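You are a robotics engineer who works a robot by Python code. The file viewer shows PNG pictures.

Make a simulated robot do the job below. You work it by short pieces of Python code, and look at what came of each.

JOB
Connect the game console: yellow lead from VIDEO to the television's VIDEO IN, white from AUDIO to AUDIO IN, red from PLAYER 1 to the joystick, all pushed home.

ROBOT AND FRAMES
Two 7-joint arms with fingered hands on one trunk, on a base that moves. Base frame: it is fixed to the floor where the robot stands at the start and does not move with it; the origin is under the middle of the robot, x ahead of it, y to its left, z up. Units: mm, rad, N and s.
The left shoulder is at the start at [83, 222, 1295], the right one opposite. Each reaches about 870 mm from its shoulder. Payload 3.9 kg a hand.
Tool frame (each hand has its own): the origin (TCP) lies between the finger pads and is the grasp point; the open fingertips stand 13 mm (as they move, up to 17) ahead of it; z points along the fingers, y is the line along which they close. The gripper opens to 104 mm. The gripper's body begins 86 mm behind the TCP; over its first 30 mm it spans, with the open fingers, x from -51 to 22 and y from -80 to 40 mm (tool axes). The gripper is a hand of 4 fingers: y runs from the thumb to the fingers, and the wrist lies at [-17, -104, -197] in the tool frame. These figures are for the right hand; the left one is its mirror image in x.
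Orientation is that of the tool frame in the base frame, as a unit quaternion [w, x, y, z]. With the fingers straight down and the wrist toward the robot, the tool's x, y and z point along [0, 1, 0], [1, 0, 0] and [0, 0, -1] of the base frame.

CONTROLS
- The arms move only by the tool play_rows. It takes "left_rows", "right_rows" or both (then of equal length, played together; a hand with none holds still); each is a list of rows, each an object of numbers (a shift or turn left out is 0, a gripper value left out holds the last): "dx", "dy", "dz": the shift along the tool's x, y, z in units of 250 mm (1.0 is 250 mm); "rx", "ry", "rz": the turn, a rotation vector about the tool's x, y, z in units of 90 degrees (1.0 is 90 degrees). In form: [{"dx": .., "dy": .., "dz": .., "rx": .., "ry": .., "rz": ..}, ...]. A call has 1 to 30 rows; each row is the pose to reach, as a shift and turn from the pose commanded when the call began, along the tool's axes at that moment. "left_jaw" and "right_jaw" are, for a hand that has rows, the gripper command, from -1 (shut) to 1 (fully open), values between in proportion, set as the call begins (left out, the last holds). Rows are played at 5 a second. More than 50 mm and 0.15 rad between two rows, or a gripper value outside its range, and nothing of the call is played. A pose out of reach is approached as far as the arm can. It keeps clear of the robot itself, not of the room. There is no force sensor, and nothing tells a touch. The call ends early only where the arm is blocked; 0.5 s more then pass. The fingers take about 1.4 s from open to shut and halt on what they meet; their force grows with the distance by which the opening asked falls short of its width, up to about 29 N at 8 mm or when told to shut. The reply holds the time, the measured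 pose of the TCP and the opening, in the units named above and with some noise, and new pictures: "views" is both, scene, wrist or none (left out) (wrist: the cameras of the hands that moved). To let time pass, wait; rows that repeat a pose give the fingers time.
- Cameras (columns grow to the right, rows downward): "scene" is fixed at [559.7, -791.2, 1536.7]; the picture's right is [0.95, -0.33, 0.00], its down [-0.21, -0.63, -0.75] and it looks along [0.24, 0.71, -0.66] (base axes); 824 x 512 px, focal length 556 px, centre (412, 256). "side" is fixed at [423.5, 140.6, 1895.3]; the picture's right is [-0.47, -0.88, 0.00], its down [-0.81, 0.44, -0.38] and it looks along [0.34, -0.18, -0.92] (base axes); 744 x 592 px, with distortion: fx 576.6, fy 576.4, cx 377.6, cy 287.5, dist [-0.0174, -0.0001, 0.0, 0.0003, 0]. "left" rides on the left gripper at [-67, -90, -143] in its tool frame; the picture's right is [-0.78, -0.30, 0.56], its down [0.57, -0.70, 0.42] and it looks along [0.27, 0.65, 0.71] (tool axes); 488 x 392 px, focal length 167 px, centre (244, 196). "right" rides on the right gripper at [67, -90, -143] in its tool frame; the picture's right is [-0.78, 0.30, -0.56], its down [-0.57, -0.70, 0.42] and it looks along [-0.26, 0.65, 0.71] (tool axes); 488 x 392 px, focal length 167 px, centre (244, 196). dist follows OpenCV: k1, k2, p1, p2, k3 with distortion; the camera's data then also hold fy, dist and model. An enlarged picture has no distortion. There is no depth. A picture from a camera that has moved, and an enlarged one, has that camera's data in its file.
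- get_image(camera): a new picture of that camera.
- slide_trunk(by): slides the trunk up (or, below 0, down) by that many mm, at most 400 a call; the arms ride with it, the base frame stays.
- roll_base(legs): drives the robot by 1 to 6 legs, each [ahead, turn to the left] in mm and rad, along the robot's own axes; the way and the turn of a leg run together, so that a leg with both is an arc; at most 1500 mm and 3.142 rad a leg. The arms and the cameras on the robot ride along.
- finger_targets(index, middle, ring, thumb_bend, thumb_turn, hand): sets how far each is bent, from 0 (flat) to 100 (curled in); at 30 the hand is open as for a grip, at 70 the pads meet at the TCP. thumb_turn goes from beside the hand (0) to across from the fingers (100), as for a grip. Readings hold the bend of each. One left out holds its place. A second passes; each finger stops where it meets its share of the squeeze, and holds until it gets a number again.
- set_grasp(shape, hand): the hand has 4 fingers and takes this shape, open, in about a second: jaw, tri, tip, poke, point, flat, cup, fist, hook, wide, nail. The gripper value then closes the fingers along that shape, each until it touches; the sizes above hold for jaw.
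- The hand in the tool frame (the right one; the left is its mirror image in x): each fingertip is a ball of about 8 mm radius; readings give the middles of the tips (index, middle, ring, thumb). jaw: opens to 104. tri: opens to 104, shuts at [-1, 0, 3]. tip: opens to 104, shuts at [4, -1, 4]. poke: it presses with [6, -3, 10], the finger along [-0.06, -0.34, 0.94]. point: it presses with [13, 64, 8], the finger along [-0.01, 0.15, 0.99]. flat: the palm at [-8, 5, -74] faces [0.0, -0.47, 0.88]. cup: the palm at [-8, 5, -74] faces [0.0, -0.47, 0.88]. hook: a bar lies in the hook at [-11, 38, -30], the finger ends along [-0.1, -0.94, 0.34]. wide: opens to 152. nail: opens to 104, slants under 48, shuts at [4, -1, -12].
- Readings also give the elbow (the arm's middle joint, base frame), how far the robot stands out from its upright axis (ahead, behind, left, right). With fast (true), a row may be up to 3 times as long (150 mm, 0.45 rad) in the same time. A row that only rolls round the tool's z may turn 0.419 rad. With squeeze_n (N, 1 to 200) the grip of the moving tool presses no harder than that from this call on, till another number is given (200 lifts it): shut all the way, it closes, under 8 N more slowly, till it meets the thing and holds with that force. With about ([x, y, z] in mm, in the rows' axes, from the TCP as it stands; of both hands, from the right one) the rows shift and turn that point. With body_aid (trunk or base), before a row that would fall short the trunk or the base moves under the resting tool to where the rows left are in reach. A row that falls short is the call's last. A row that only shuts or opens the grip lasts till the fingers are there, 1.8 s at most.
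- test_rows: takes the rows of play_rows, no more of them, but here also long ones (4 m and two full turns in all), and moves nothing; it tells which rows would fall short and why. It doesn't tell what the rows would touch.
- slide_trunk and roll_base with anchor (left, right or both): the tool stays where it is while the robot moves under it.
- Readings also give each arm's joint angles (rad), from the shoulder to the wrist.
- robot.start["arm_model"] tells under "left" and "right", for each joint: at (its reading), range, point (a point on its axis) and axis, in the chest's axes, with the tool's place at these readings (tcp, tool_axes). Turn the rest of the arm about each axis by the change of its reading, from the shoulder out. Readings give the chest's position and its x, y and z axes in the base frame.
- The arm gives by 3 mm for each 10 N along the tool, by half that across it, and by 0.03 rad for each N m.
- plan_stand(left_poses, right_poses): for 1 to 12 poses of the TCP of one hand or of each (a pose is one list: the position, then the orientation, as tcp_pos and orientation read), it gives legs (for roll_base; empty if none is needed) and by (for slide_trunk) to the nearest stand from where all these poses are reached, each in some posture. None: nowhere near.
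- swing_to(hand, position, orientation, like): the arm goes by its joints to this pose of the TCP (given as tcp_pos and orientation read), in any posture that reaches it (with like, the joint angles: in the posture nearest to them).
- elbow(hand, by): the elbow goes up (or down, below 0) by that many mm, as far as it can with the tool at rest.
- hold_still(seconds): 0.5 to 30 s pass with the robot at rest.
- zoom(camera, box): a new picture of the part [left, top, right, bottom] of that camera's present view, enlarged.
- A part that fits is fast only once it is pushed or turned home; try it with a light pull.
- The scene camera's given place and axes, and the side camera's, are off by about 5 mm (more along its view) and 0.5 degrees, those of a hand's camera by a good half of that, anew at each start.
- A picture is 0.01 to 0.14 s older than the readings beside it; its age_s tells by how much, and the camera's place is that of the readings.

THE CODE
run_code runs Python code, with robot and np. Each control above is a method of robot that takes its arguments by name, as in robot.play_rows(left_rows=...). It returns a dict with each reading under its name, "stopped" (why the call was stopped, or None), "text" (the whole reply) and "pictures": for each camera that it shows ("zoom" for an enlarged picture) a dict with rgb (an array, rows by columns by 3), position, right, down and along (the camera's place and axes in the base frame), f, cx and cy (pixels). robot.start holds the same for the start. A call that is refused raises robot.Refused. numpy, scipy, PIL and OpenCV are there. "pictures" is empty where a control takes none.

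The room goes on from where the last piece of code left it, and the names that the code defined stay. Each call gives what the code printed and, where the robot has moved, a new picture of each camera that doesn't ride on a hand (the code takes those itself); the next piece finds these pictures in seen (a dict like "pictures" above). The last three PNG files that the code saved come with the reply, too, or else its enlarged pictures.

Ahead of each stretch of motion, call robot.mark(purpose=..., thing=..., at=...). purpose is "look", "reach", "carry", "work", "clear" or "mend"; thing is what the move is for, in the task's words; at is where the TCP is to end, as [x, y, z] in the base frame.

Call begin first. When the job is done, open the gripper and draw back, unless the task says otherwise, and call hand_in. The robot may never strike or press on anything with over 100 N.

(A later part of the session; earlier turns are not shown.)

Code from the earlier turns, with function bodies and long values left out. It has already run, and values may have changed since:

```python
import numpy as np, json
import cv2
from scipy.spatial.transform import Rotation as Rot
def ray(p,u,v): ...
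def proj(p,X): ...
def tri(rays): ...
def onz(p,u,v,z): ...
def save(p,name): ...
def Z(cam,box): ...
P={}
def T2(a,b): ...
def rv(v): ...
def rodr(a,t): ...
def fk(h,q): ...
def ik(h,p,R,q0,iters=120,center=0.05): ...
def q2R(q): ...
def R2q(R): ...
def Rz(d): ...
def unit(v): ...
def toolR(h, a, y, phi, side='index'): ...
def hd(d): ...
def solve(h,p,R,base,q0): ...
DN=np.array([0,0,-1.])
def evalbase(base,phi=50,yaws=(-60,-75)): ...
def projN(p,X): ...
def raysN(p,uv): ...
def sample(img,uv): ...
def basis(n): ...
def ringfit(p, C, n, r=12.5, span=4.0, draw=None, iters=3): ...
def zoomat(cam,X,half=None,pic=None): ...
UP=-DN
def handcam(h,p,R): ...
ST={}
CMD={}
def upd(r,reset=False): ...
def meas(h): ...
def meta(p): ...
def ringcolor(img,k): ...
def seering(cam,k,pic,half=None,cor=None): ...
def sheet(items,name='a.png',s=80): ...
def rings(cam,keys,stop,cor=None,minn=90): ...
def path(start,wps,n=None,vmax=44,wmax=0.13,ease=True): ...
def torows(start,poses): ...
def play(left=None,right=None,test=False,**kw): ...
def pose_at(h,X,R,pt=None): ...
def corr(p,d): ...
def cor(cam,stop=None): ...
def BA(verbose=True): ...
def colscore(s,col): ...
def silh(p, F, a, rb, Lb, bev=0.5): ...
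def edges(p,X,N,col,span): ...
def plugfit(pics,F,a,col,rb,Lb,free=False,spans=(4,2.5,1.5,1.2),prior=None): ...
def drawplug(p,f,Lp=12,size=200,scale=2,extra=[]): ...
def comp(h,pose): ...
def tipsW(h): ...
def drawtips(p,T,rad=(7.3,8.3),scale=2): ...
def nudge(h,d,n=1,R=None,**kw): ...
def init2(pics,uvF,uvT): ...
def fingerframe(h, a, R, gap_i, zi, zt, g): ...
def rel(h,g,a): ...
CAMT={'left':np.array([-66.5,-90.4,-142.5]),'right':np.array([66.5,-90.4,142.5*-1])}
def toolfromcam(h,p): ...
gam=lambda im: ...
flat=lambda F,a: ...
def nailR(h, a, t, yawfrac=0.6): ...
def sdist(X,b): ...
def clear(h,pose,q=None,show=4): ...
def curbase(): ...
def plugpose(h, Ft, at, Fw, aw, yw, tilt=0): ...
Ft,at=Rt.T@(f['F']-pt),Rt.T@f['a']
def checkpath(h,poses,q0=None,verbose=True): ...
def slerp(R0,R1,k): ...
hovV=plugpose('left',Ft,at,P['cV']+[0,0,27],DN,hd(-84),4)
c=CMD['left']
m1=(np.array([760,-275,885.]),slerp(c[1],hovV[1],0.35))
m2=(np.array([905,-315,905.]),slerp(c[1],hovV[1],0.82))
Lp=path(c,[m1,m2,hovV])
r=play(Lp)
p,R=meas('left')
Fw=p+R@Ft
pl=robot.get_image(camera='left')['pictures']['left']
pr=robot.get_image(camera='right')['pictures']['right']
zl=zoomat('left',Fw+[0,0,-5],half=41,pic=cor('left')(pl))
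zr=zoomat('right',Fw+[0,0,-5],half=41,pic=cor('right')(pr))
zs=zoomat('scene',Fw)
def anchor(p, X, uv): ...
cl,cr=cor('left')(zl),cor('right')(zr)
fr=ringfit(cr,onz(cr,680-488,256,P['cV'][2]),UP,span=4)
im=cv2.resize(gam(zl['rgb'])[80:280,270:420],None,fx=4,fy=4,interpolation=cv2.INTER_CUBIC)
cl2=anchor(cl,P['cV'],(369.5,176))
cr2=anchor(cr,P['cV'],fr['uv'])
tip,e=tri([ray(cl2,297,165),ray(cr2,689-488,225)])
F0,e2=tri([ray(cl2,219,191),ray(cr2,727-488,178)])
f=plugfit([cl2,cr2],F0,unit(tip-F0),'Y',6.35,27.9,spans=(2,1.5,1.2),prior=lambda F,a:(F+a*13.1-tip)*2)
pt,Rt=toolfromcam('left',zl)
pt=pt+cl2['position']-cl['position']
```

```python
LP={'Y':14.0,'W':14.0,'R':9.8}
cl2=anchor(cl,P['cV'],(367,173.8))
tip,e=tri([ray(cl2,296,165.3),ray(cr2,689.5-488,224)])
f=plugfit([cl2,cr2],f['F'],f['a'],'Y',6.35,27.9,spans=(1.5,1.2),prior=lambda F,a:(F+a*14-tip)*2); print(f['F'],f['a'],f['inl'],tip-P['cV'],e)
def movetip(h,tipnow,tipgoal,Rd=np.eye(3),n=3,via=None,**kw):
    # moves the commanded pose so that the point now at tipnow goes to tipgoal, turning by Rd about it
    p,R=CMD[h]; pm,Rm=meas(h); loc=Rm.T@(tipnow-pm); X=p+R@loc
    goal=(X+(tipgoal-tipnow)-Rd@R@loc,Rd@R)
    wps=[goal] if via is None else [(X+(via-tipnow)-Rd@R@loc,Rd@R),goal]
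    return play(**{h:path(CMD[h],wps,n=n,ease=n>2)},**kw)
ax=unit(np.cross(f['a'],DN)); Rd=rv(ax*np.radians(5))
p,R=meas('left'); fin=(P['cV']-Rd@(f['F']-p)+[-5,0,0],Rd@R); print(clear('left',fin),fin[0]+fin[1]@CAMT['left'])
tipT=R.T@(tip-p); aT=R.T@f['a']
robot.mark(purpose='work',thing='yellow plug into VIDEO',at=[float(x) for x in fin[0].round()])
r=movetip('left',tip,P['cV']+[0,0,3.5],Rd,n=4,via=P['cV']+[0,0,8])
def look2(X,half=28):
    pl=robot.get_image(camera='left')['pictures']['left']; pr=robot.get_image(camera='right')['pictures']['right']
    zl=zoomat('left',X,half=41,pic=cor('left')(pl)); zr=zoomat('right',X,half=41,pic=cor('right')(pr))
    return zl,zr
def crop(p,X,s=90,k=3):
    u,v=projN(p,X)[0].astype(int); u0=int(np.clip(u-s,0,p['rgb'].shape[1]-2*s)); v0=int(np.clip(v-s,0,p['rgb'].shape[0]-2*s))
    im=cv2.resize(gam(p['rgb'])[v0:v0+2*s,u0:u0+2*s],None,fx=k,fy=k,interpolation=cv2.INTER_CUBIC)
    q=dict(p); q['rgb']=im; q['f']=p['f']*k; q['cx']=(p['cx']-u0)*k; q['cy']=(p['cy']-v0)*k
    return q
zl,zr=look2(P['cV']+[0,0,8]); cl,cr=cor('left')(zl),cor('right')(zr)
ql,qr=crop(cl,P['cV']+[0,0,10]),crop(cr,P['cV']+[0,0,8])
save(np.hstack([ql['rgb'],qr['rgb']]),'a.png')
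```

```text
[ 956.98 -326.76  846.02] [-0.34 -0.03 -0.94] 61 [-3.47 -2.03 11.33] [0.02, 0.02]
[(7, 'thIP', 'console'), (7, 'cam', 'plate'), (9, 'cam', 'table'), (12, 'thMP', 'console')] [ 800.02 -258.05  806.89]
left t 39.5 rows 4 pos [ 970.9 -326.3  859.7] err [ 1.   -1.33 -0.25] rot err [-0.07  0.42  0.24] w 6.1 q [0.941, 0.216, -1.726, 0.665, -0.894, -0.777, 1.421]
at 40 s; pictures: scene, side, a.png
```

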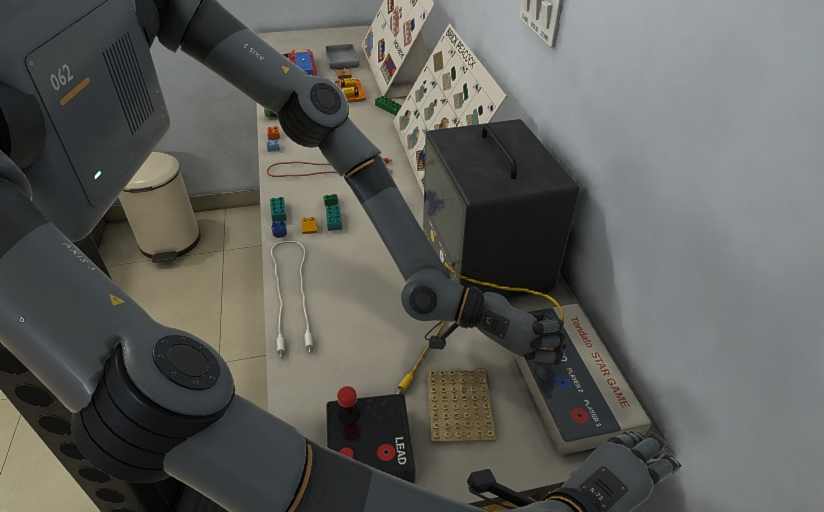

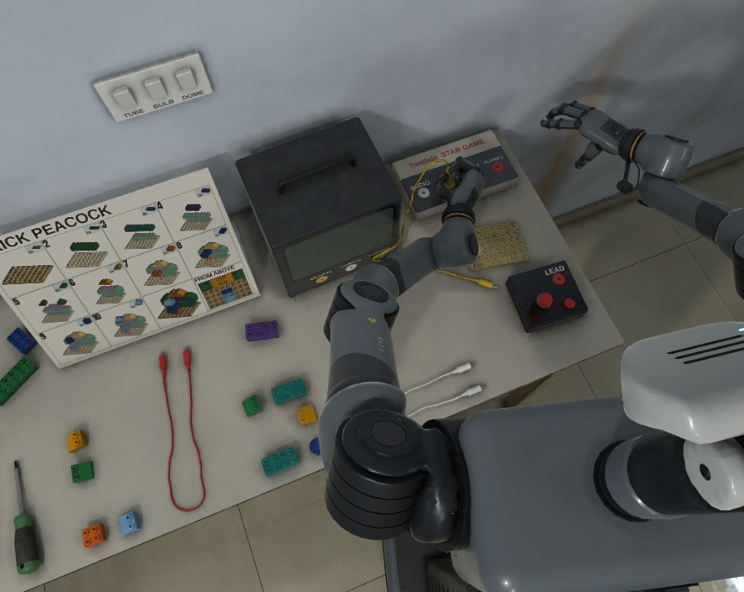

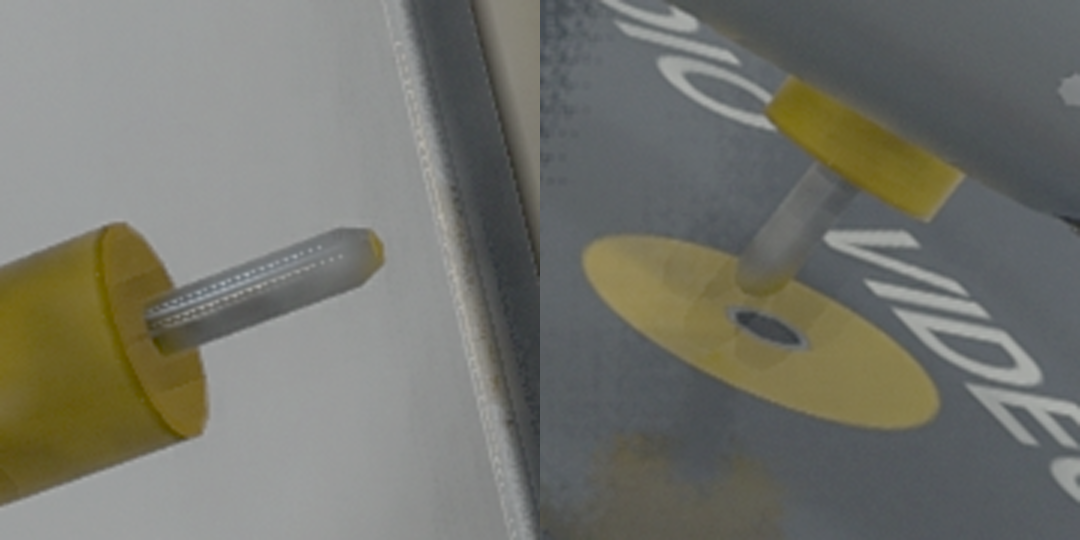

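```python
qr2=anchor(qr,P['cV'],(768-540,328)); print(qr2['position']-qr['position'])
tip,e=tri([ray(ql,376,246),ray(qr2,752-540,289)]); print(tip-P['cV'],e)
F0,e=tri([ray(ql,155,331),ray(qr2,838-540,158)]); print(F0-P['cV'],e,unit(tip-F0))
p,R=meas('left'); print('FK tip',p+R@tipT-P['cV'],R@aT, ql['position']-(p+R@CAMT['left']))
cl2=cl; cr2=dict(cr); cr2['position']=qr2['position']
f=plugfit([cl2,cr2],tip-(R@aT)*14,R@aT,'Y',6.35,27.9,spans=(2,1.5,1.2),prior=lambda F,a:(F+a*14-tip)*1); print(f['F']+f['a']*14-P['cV'],f['a'],f['inl'],f['n'])
pt,Rt=toolfromcam('left',zl); print('in tool',Rt.T@(f['F']-pt),Rt.T@f['a'])
print('right ray',ray(qr2,752-540,289)[1],'left ray',ray(ql,376,246)[1])
save(np.hstack([drawplug(cl2,f,14,size=260),drawplug(cr2,f,14,size=260)]),'a.png')
```

```text
[ 0.24 -1.06 -1.31]
[-2.31  0.57  3.68] [0.38, 0.38]
[ 0.62  1.62 16.81] [0.31, 0.31] [-0.22 -0.08 -0.97]
FK tip [-1.59 -0.57  3.18] [-0.26 -0.02 -0.96] [-4.74  2.   -2.64]
[-2.27  0.57  3.55] [-0.28 -0.04 -0.96] 49 [39, 28]
in tool [-22.49  -5.81  -4.55] [-0.98 -0.21  0.06]
right ray [ 0.63  0.66 -0.41] left ray [ 0.91 -0.41  0.02]
at 40 s; pictures: a.png
```

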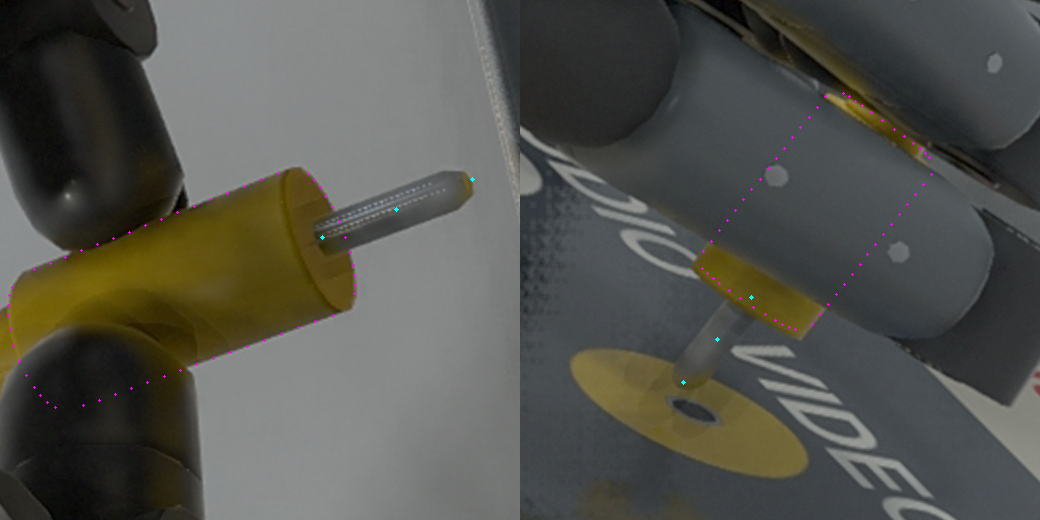

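```python
r=movetip('left',P['cV']+[-2.2,0.3,3.5],P['cV']+[0,0,-0.7],n=3,via=P['cV']+[0.1,0,2.2])
zl,zr=look2(P['cV']+[0,0,8]); cl,cr=cor('left')(zl),cor('right')(zr)
ql,qr=crop(cl,P['cV']+[0,0,10]),crop(cr,P['cV']+[0,0,6])
save(np.hstack([ql['rgb'],qr['rgb']]),'a.png')
```

```text
left t 40.5 rows 3 pos [ 974.4 -326.1  857.1] err [ 2.3  -0.83  1.35] rot err [-0.07  0.42  0.24] w 7.0 q [0.941, 0.197, -1.737, 0.62, -0.908, -0.764, 1.454]
at 41 s; pictures: scene, side, a.png
```

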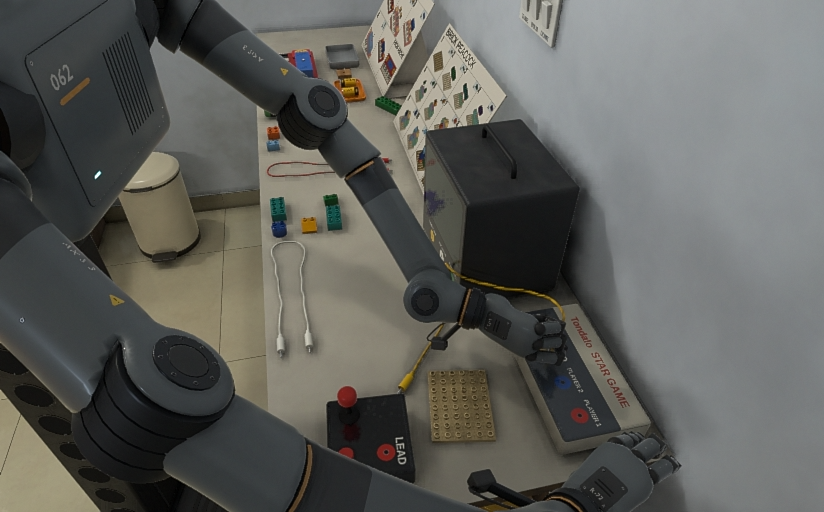

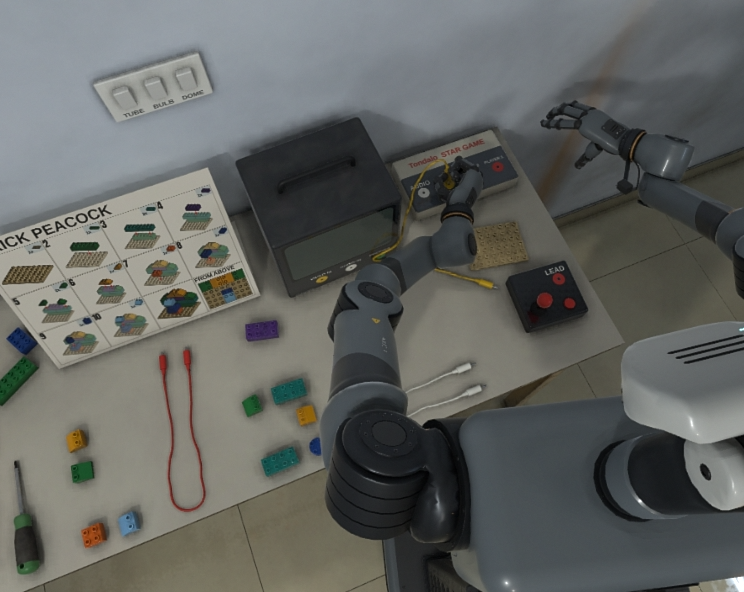

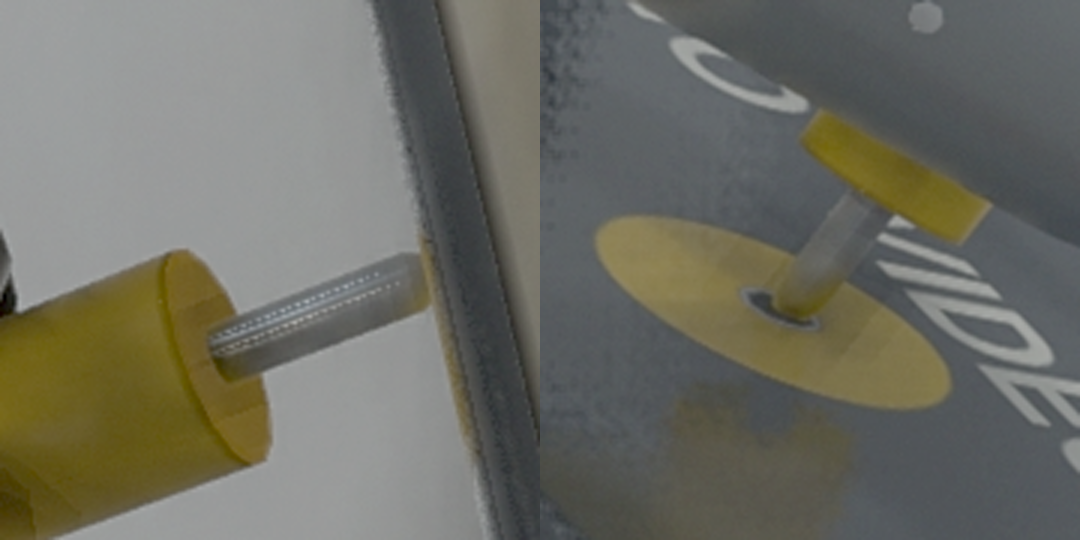

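```python
def steps(h,ds,**kw):
    p,R=CMD[h]; return play(**{h:[(p+np.array(d,float),R) for d in ds]},**kw)
r=steps('left',[(-1.0,0.6,-0.8),(-1.8,0.6,-2.6),(-3.2,0.4,-3.8),(-5.5,0.1,-4.8),(-7.5,-0.2,-5.8)])
zl,zr=look2(P['cV']+[0,0,8]); cl,cr=cor('left')(zl),cor('right')(zr)
ql,qr=crop(cl,P['cV']+[0,0,12],s=130,k=2),crop(cr,P['cV']+[0,0,6],s=65,k=4)
save(np.hstack([ql['rgb'],qr['rgb']]),'a.png')
```

```text
left t 41.8 rows 5 pos [ 966.9 -326.8  849.7] err [ 2.3  -1.33 -0.25] rot err [0.02 0.44 0.31] w 5.8 q [0.929, 0.187, -1.74, 0.616, -0.911, -0.777, 1.452]
at 42 s; pictures: scene, side, a.png
```

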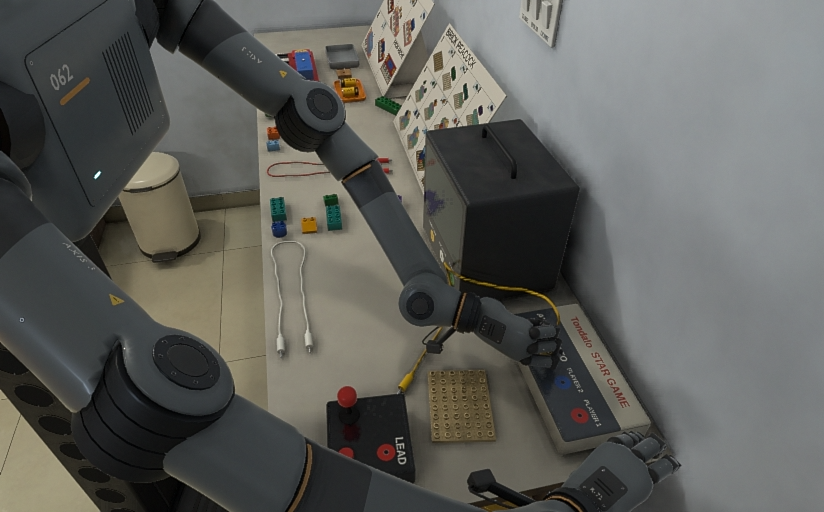

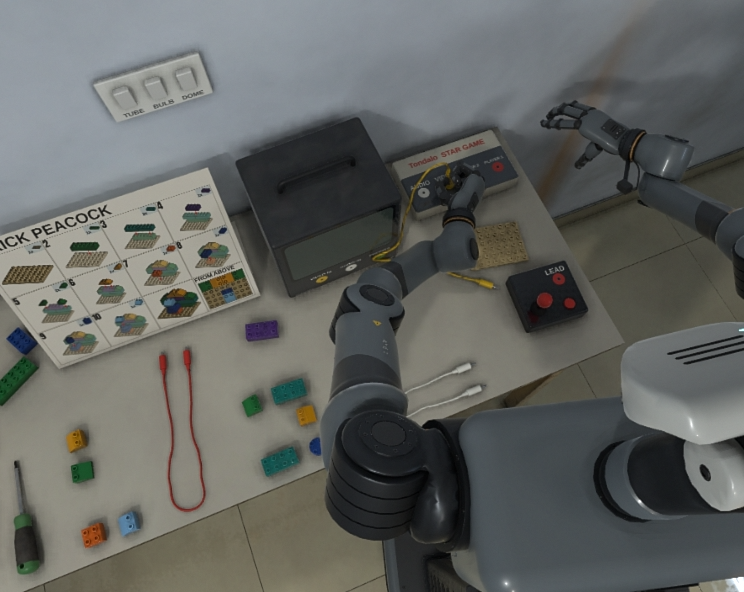

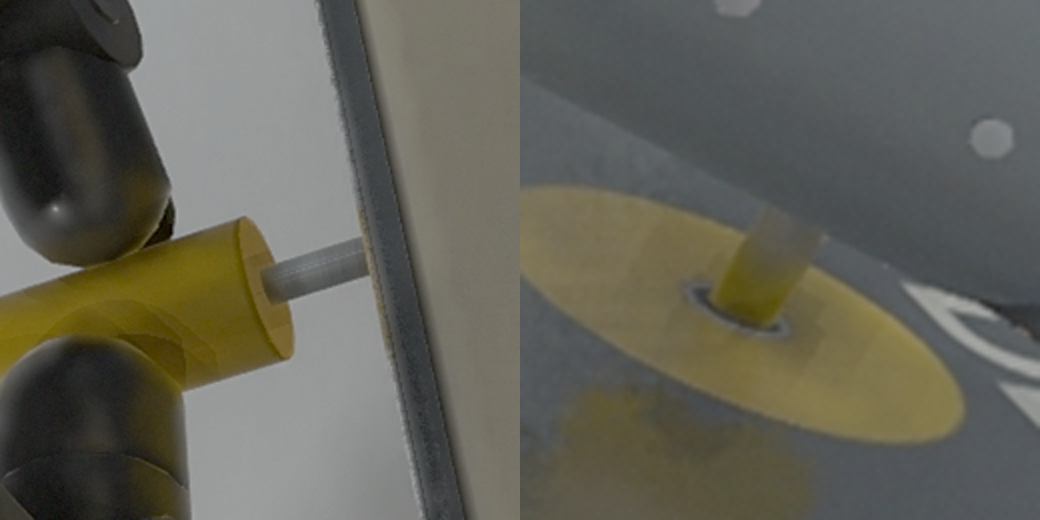

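```python
S=P['cV']
def throughhole(S,w=2): return lambda F,a:np.cross(S-F,a)*w
for pr_ in (None,throughhole(S,0.5)):
    f=plugfit([cl],S+[1.5,0,9],unit([-0.2,-0.03,-0.97]),'Y',6.35,27.9,spans=(4,3,2,1.5,1.2),prior=pr_); print(f['F']-S,f['a'],f['inl'],f['n'])
    pt,Rt=toolfromcam('left',zl); print('in tool',Rt.T@(f['F']-pt),Rt.T@f['a'])
print(ST['left_fingertips'],tipsW('left')-S)
zs=zoomat('side',S+[0,0,20]); save(zs,'b.png')
save(np.hstack([drawplug(cl,f,14,size=260),cv2.resize(gam(zr['rgb']),None,fx=520/392,fy=520/392)]),'a.png')
```

```text
[ 2.14  1.16 10.05] [ 0.05 -0.16 -0.99] 20 [33]
in tool [-19.07  -5.42  -1.5 ] [-0.93 -0.07  0.36]
[ 4.24  0.73 12.3 ] [-0.15 -0.05 -0.99] 35 [35]
in tool [-16.46  -4.27  -0.27] [-0.96 -0.19  0.19]
[[-8.1, 8.5, -11.5], [11.2, -3.6, -52.7], [29.9, -6.3, -59.8], [-0.7, -15.6, -13.3]] [[ -2.   -12.18  26.74]
 [-36.07   3.28  55.31]
 [-37.17  10.35  74.19]
 [ -3.9   12.95  28.68]]
at 42 s; pictures: b.png, a.png
```

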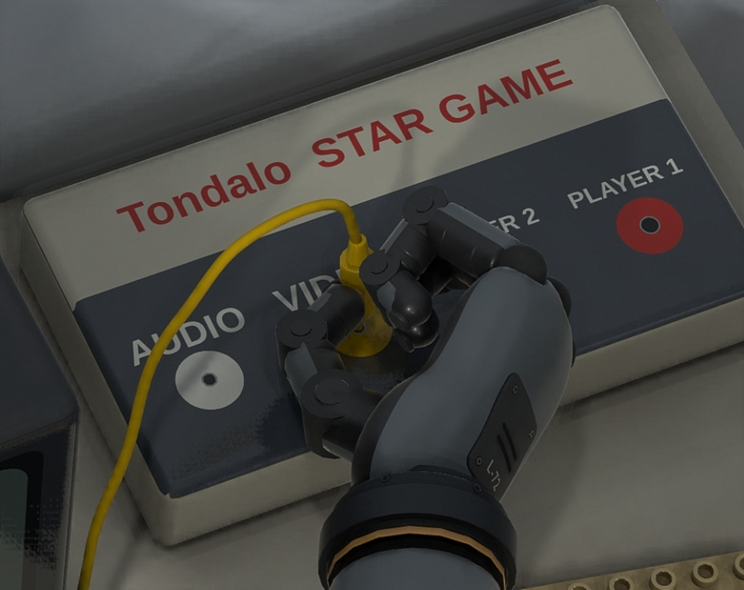

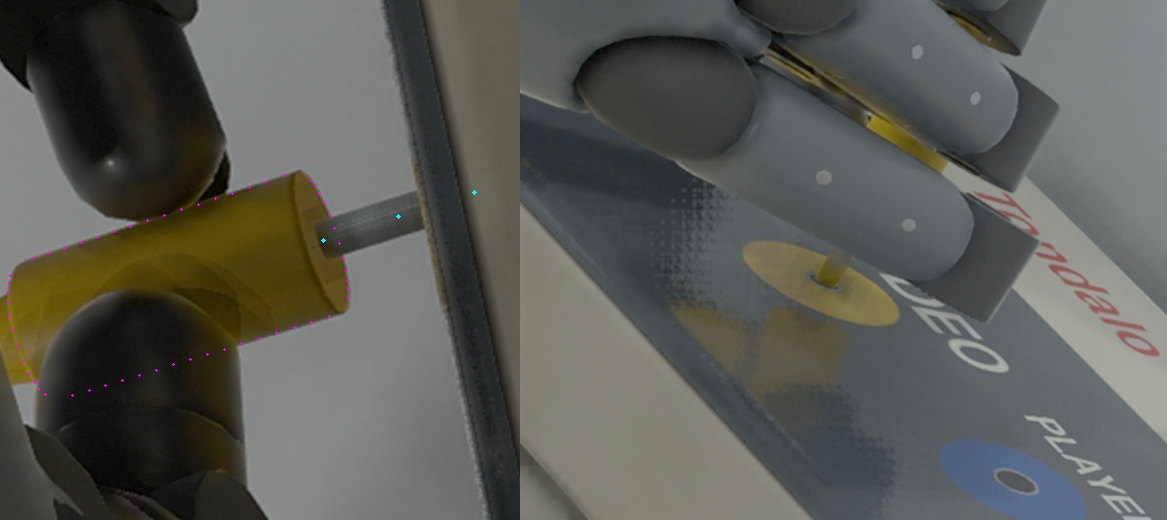

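```python
zs1=zoomat('scene',S+[-40,60,40],half=110); zs2=zoomat('side',S+[-40,60,40],half=90)
save(gam(zs1['rgb']),'a.png'); save(gam(zs2['rgb']),'b.png')
p,R=meas('left'); print(p+R@CAMT['left'],clear('left',(p,R)))
```

```text
[ 802.06 -259.3   815.46] [(13, 'cam', 'plate'), (14, 'thIP', 'console'), (17, 'cam', 'table'), (19, 'thMP', 'console')]
at 42 s; pictures: a.png, b.png
```

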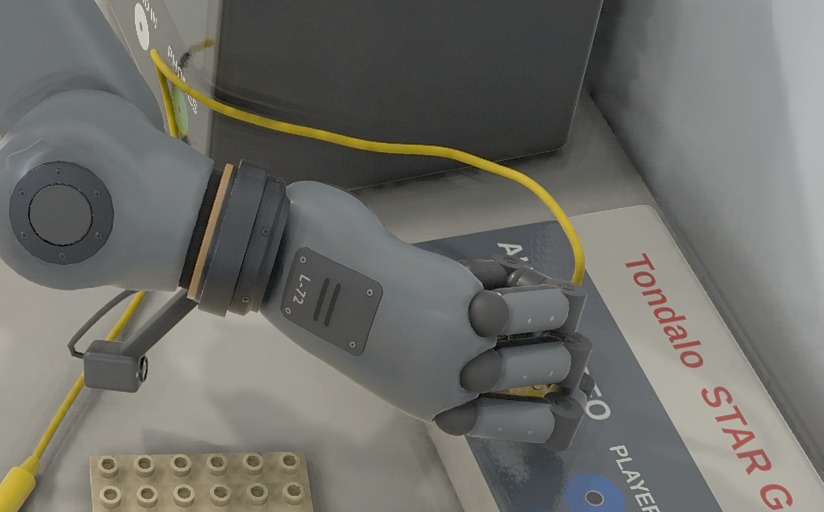

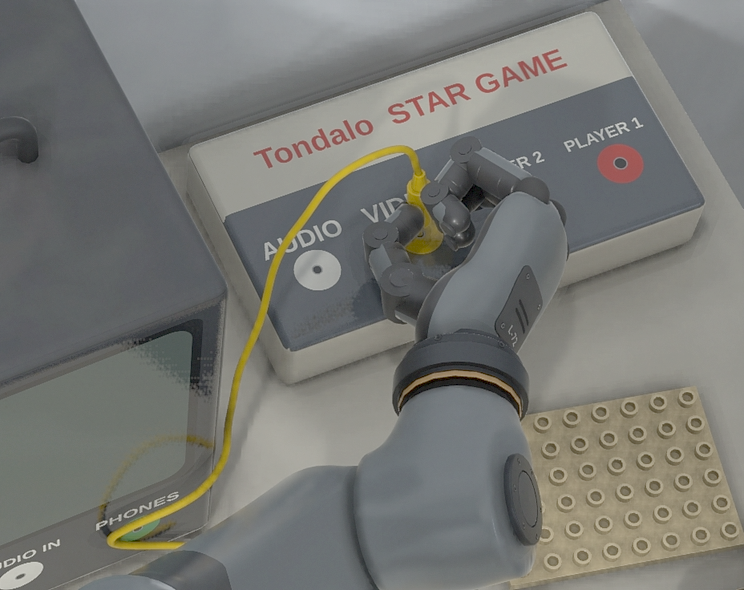

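```python
def about(pose,X,Rd,d=(0,0,0)):
    p,R=pose; return (X+Rd@(p-X)+np.array(d,float),Rd@R)
c=CMD['left']; e_=meas('left')[0]-c[0]; Sc=S-np.array([2,-1,0.3])
ax=np.array([0.25,0.97,0]); ax=ax*np.sign(-(np.cross(ax,(c[0]+c[1]@CAMT['left'])-Sc))[2])
print(ax)
poses=[about(c,Sc,rv(ax*np.radians(an)),d) for an,d in[(2,(-1.5,-0.6,0)),(4,(-3,-1.2,-0.5)),(3.7,(-3.8,-1.4,-2.5)),(2.8,(-4.4,-1.4,-5)),(2,(-4.8,-1.4,-7.5))]]
print([ (ps[0]+ps[1]@CAMT['left']).round() for ps in poses])
r=play(poses)
def report():
    global zl,zr,cl,cr,f
    zl,zr=look2(S+[0,0,12]); cl,cr=cor('left')(zl),cor('right')(zr)
    print(ST['left_fingertips'],tipsW('left')[[0,3]]-S)
    zs=zoomat('side',S+[0,0,20]); save(gam(zs['rgb'])[100:480,150:600],'b.png')
    save(np.hstack([gam(zl['rgb']),gam(zr['rgb'])]),'a.png')
report()
```

```text
[-0.25 -0.97 -0.  ]
[array([ 799., -258.,  809.]), array([ 798., -259.,  802.]), array([ 797., -259.,  801.]), array([ 796., -259.,  801.]), array([ 796., -259.,  801.])]
left t 43.3 rows 5 pos [ 960.5 -328.   843.1] err [ 1.69 -1.39  0.31] rot err [ 0.15 -0.23  0.11] w 5.4 q [0.908, 0.136, -1.766, 0.538, -0.953, -0.81, 1.494]
[[-8.1, 8.5, -11.5], [11.2, -3.6, -52.7], [29.9, -6.3, -59.8], [-0.7, -15.6, -13.3]] [[ -8.34 -13.35  19.64]
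 [-10.24  11.79  21.33]]
at 43 s; pictures: scene, side, b.png, a.png
```

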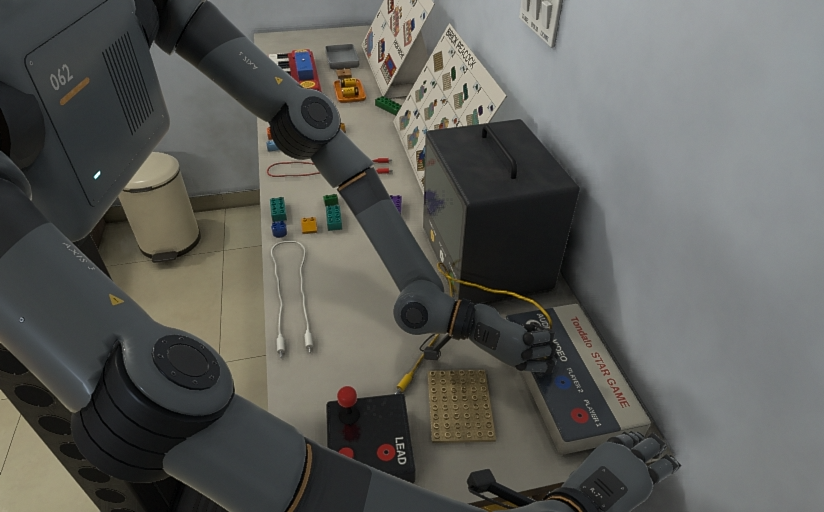

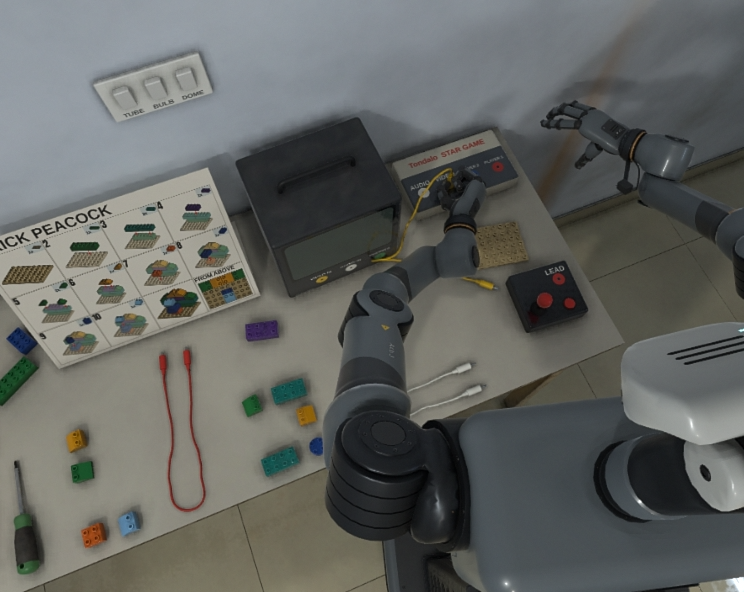

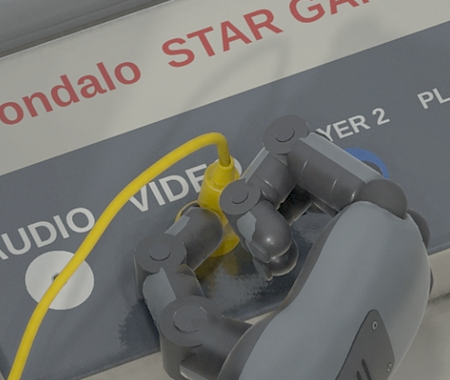

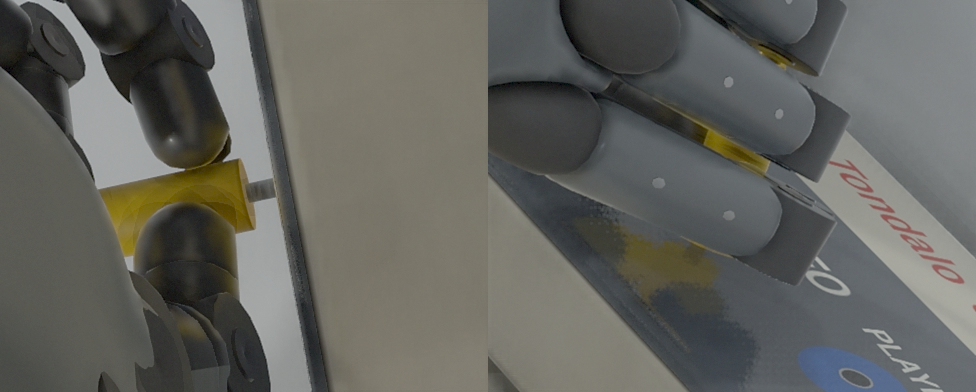

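```python
zs=zoomat('side',S+[0,0,20]); cd=cor('side')(zs)
for pics in([cl],[cl,cd]):
    f=plugfit(pics,S+[0,0,10.5],unit([0,-0.0,-1]),'Y',6.35,27.9,spans=(4,3,2,1.5,1.2),prior=throughhole(S,0.5)); print(f['F']-S,f['a'],f['inl'],f['n'])
    pt,Rt=toolfromcam('left',zl); print('in tool',Rt.T@(f['F']-pt),Rt.T@f['a'])
save(np.hstack([drawplug(cl,f,14,size=260),drawplug(cd,f,14,size=260,scale=4,extra=[f['F']-f['a']*38])]),'a.png')
```

```text
[ 7.96 -3.62 15.38] [-0.45  0.2  -0.87] 19 [29]
in tool [-5.03  1.44  5.68] [-0.88 -0.45 -0.17]
[-0.92  0.29 10.87] [ 0.08 -0.04 -1.  ] 45 [27, 25]
in tool [-10.67  -4.25  -1.41] [-0.91 -0.19  0.36]
at 43 s; pictures: a.png
```

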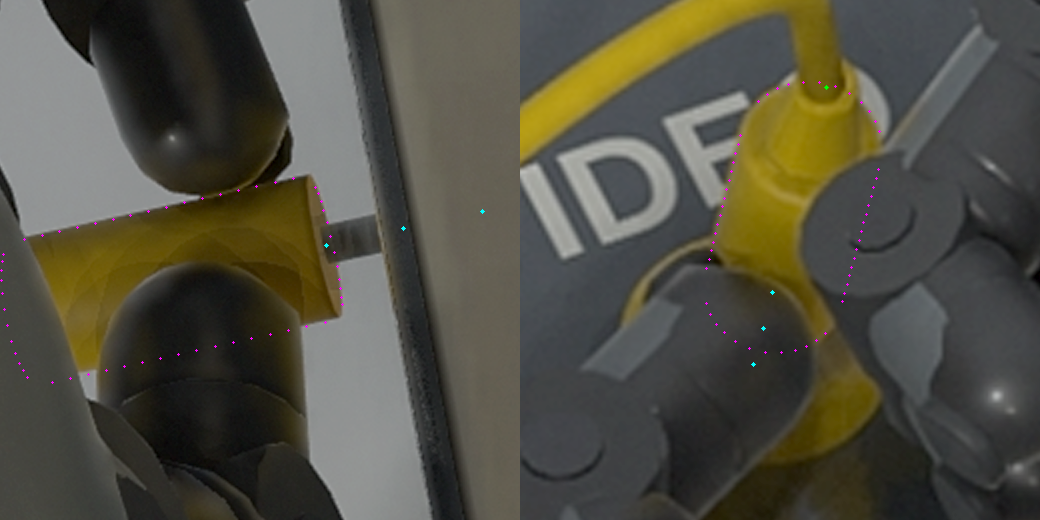

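```python
c=CMD['left']; Sc=S-np.array([1.7,-1.4,0.3])+[0,0,20]
poses=[about(c,Sc,rv(ax*np.radians(an)),d) for an,d in[(0,(1.0,-0.5,0)),(-0.3,(1.7,-0.8,-0.7)),(-1.3,(1.7,-0.8,-3.2)),(-2.5,(1.7,-0.8,-6.5))]]
print([ (ps[0]+ps[1]@CAMT['left']).round() for ps in poses],clear('left',poses[-1]))
r=play(poses,left_jaw=-1,squeeze_n=22)
def report(F0=8,a0=DN,col='Y'):
    global zl,zr,cl,cr,f,cd
    zl,zr=look2(S+[0,0,12]); cl,cr=cor('left')(zl),cor('right')(zr); cd=cor('side')(zoomat('side',S+[0,0,20]))
    print(ST['left_fingertips'],tipsW('left')[[0,3]]-S)
    best=None
    for h0 in (F0-5,F0,F0+4):
        try: f=plugfit([cl,cd],S+[0,0,h0],a0,col,6.35,27.9,spans=(4,3,2,1.5,1.2),prior=throughhole(S,0.5))
        except Exception: continue
        if best is None or f['inl']>best['inl']: best=f
    f=best; print(f['F']-S,f['a'],f['inl'],f['n'])
    pt,Rt=toolfromcam('left',zl); print('in tool',Rt.T@(f['F']-pt),Rt.T@f['a'])
    save(np.hstack([drawplug(cl,f,14,size=260),drawplug(cd,f,14,size=260,scale=4,extra=[f['F']-f['a']*38])]),'a.png')
    save(np.hstack([gam(zl['rgb']),gam(zr['rgb'])]),'b.png')
report()
```

```text
[array([ 797., -259.,  801.]), array([ 797., -259.,  801.]), array([ 797., -259.,  802.]), array([ 796., -259.,  802.])] [(0, 'thIP', 'console'), (3, 'cam', 'plate'), (4, 'cam', 'table'), (7, 'thMP', 'console')]
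left t 44.6 rows 4 pos [ 961.5 -328.3  836.1] err [ 0.92 -0.87  0.01] rot err [ 0.29 -0.14  0.17] w 4.4 q [0.911, 0.136, -1.756, 0.532, -0.934, -0.763, 1.491]
[[-8.1, 8.5, -11.5], [11.4, -2.3, -57.3], [30.3, -4.7, -64.5], [1.8, -15.3, -12.6]] [[ -7.42 -13.64  13.05]
 [ -7.78  11.81  17.29]]
[ 0.64 -0.01  7.5 ] [-0.05 -0.05 -1.  ] 53 [27, 35]
in tool [-7.9  -3.54 -0.8 ] [-0.94 -0.18  0.28]
at 45 s; pictures: scene, side, a.png, b.png
```

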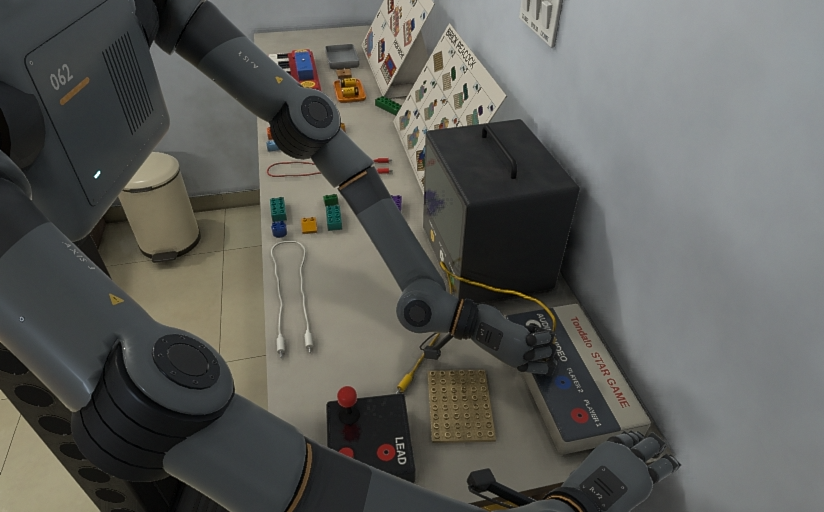

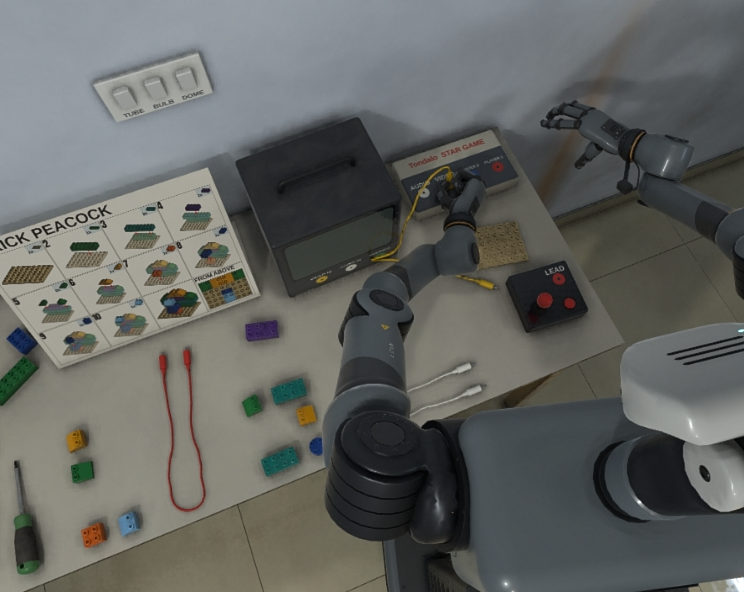

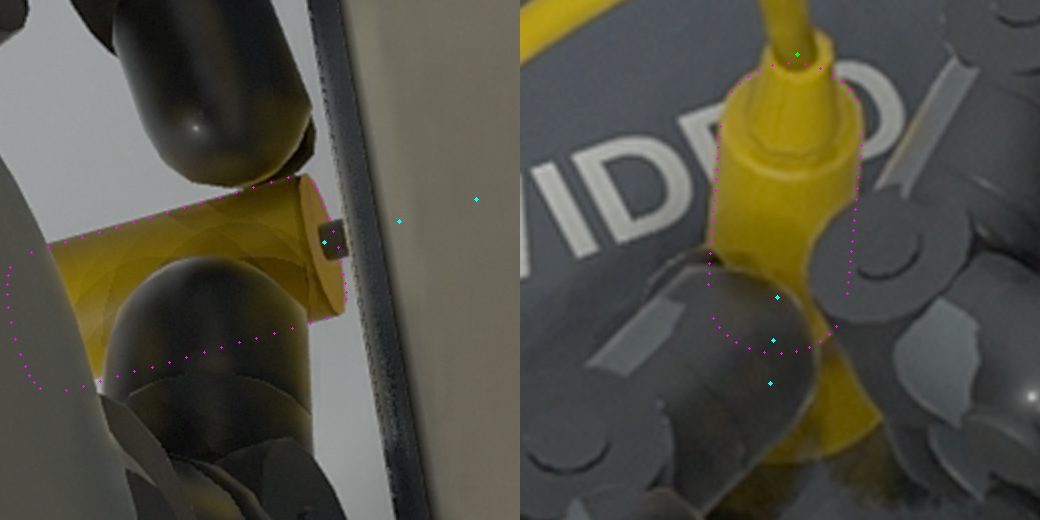

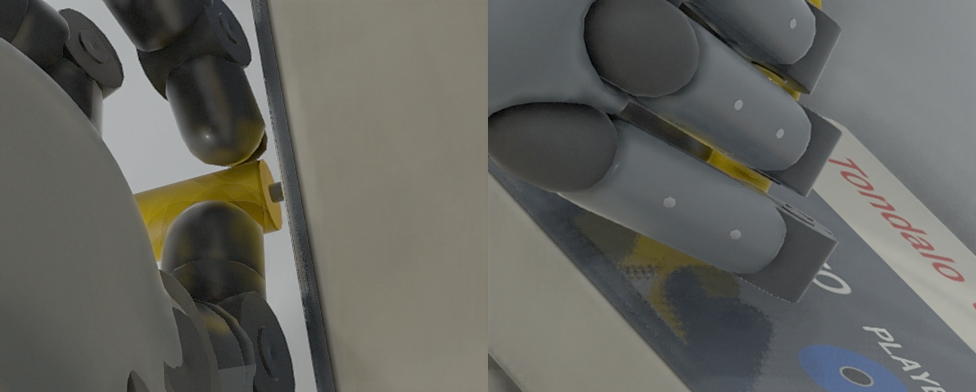

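```python
c=CMD['left']; pm,Rm=meas('left'); NPc=np.array([-4.7,-2.6,-12.3])
X=pm+Rm@NPc; goal=S+[0.3,0.2,7.5+21]; Xc=c[0]+c[1]@NPc
print(X-S)
Rd=rv(ax*np.radians(-6))
poses=[c]+[about(c,Xc,rv(ax*np.radians(-6*k)),(goal-X)*np.array([k2,k2,k])) for k,k2 in[(0.3,0.1),(0.7,0.55),(1,1)]]
r=play(poses,left_jaw=-0.58)
report(7.5)
```

```text
[-8.24 -2.07 14.  ]
left t 46.7 rows 4 pos [ 971.7 -328.2  847.8] err [ 2.56 -3.04 -1.4 ] rot err [0.03 0.08 0.31] w 21.9 q [0.96, 0.236, -1.724, 0.7, -0.789, -0.688, 1.372]
[[-8.8, 18.2, -11.9], [11.2, -3.3, -45.6], [29.9, -7.3, -53.7], [-0.2, -19.9, -13.0]] [[  3.26 -23.17  27.21]
 [  0.96  15.83  28.19]]
[0.43 0.58 7.05] [-0.04 -0.06 -1.  ] 61 [49, 26]
in tool [-22.71  -7.19  -5.18] [-0.91 -0.14  0.38]
at 47 s; pictures: scene, side, a.png, b.png
```

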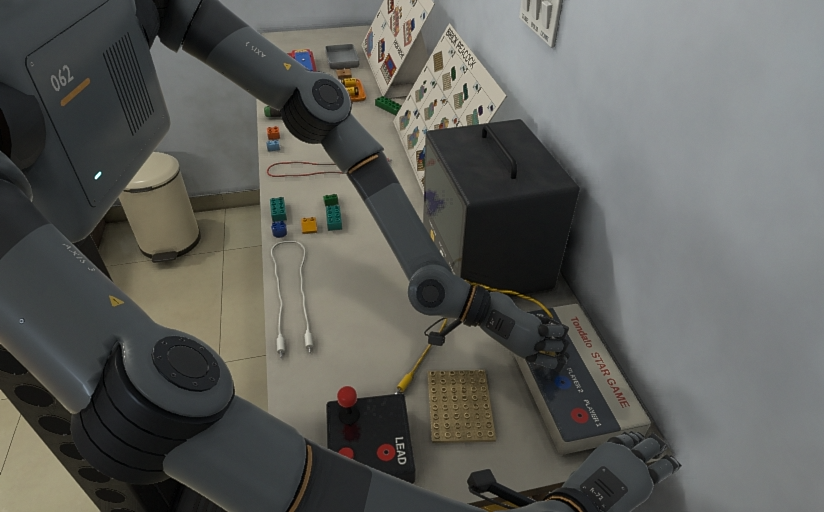

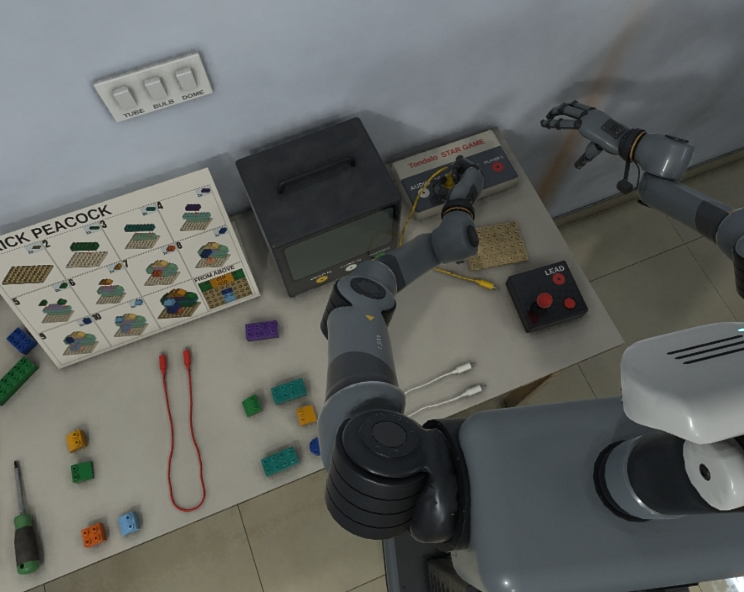

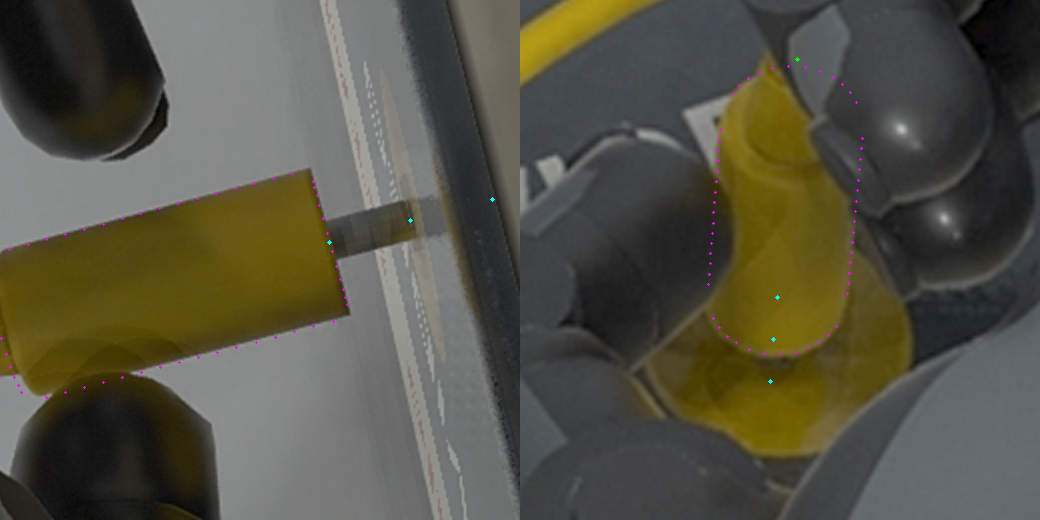

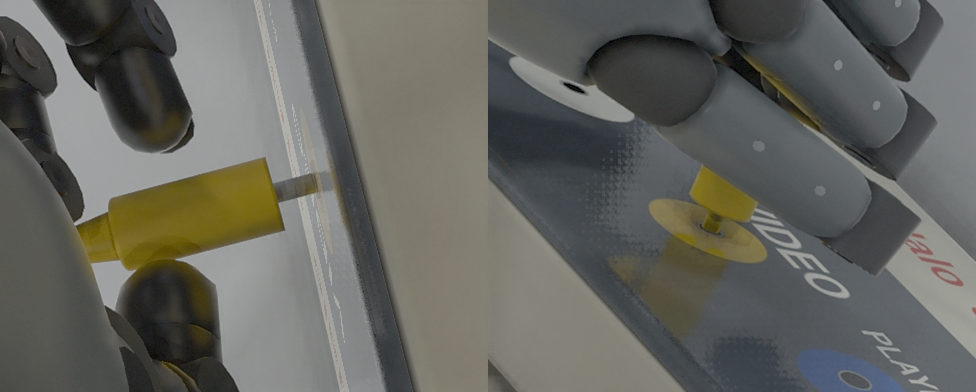

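```python
r=steps('left',[(-0.6,1.0,0),(-0.8,1.2,0),(-0.8,1.2,-1.5),(-0.8,1.2,-5),(-0.8,1.2,-8.5),(-0.8,1.2,-11)],left_jaw=-1,squeeze_n=200)
report(3)
```

```text
left t 48.5 rows 6 pos [ 970.3 -329.3  839.9] err [ 1.96 -5.34  1.7 ] rot err [-0.16 -0.01  0.19] w 5.6 q [0.949, 0.201, -1.737, 0.637, -0.819, -0.681, 1.419]
[[-8.1, 7.2, -12.6], [11.7, -2.9, -52.3], [30.9, -6.7, -60.0], [2.4, -14.7, -13.2]] [[  0.1  -13.4   18.19]
 [  1.12  10.27  23.58]]
[-0.26 -0.23  6.13] [ 0.04  0.03 -1.  ] 51 [48, 9]
in tool [-15.89  -6.    -5.86] [-0.86 -0.21  0.46]
at 48 s; pictures: scene, side, a.png, b.png
```

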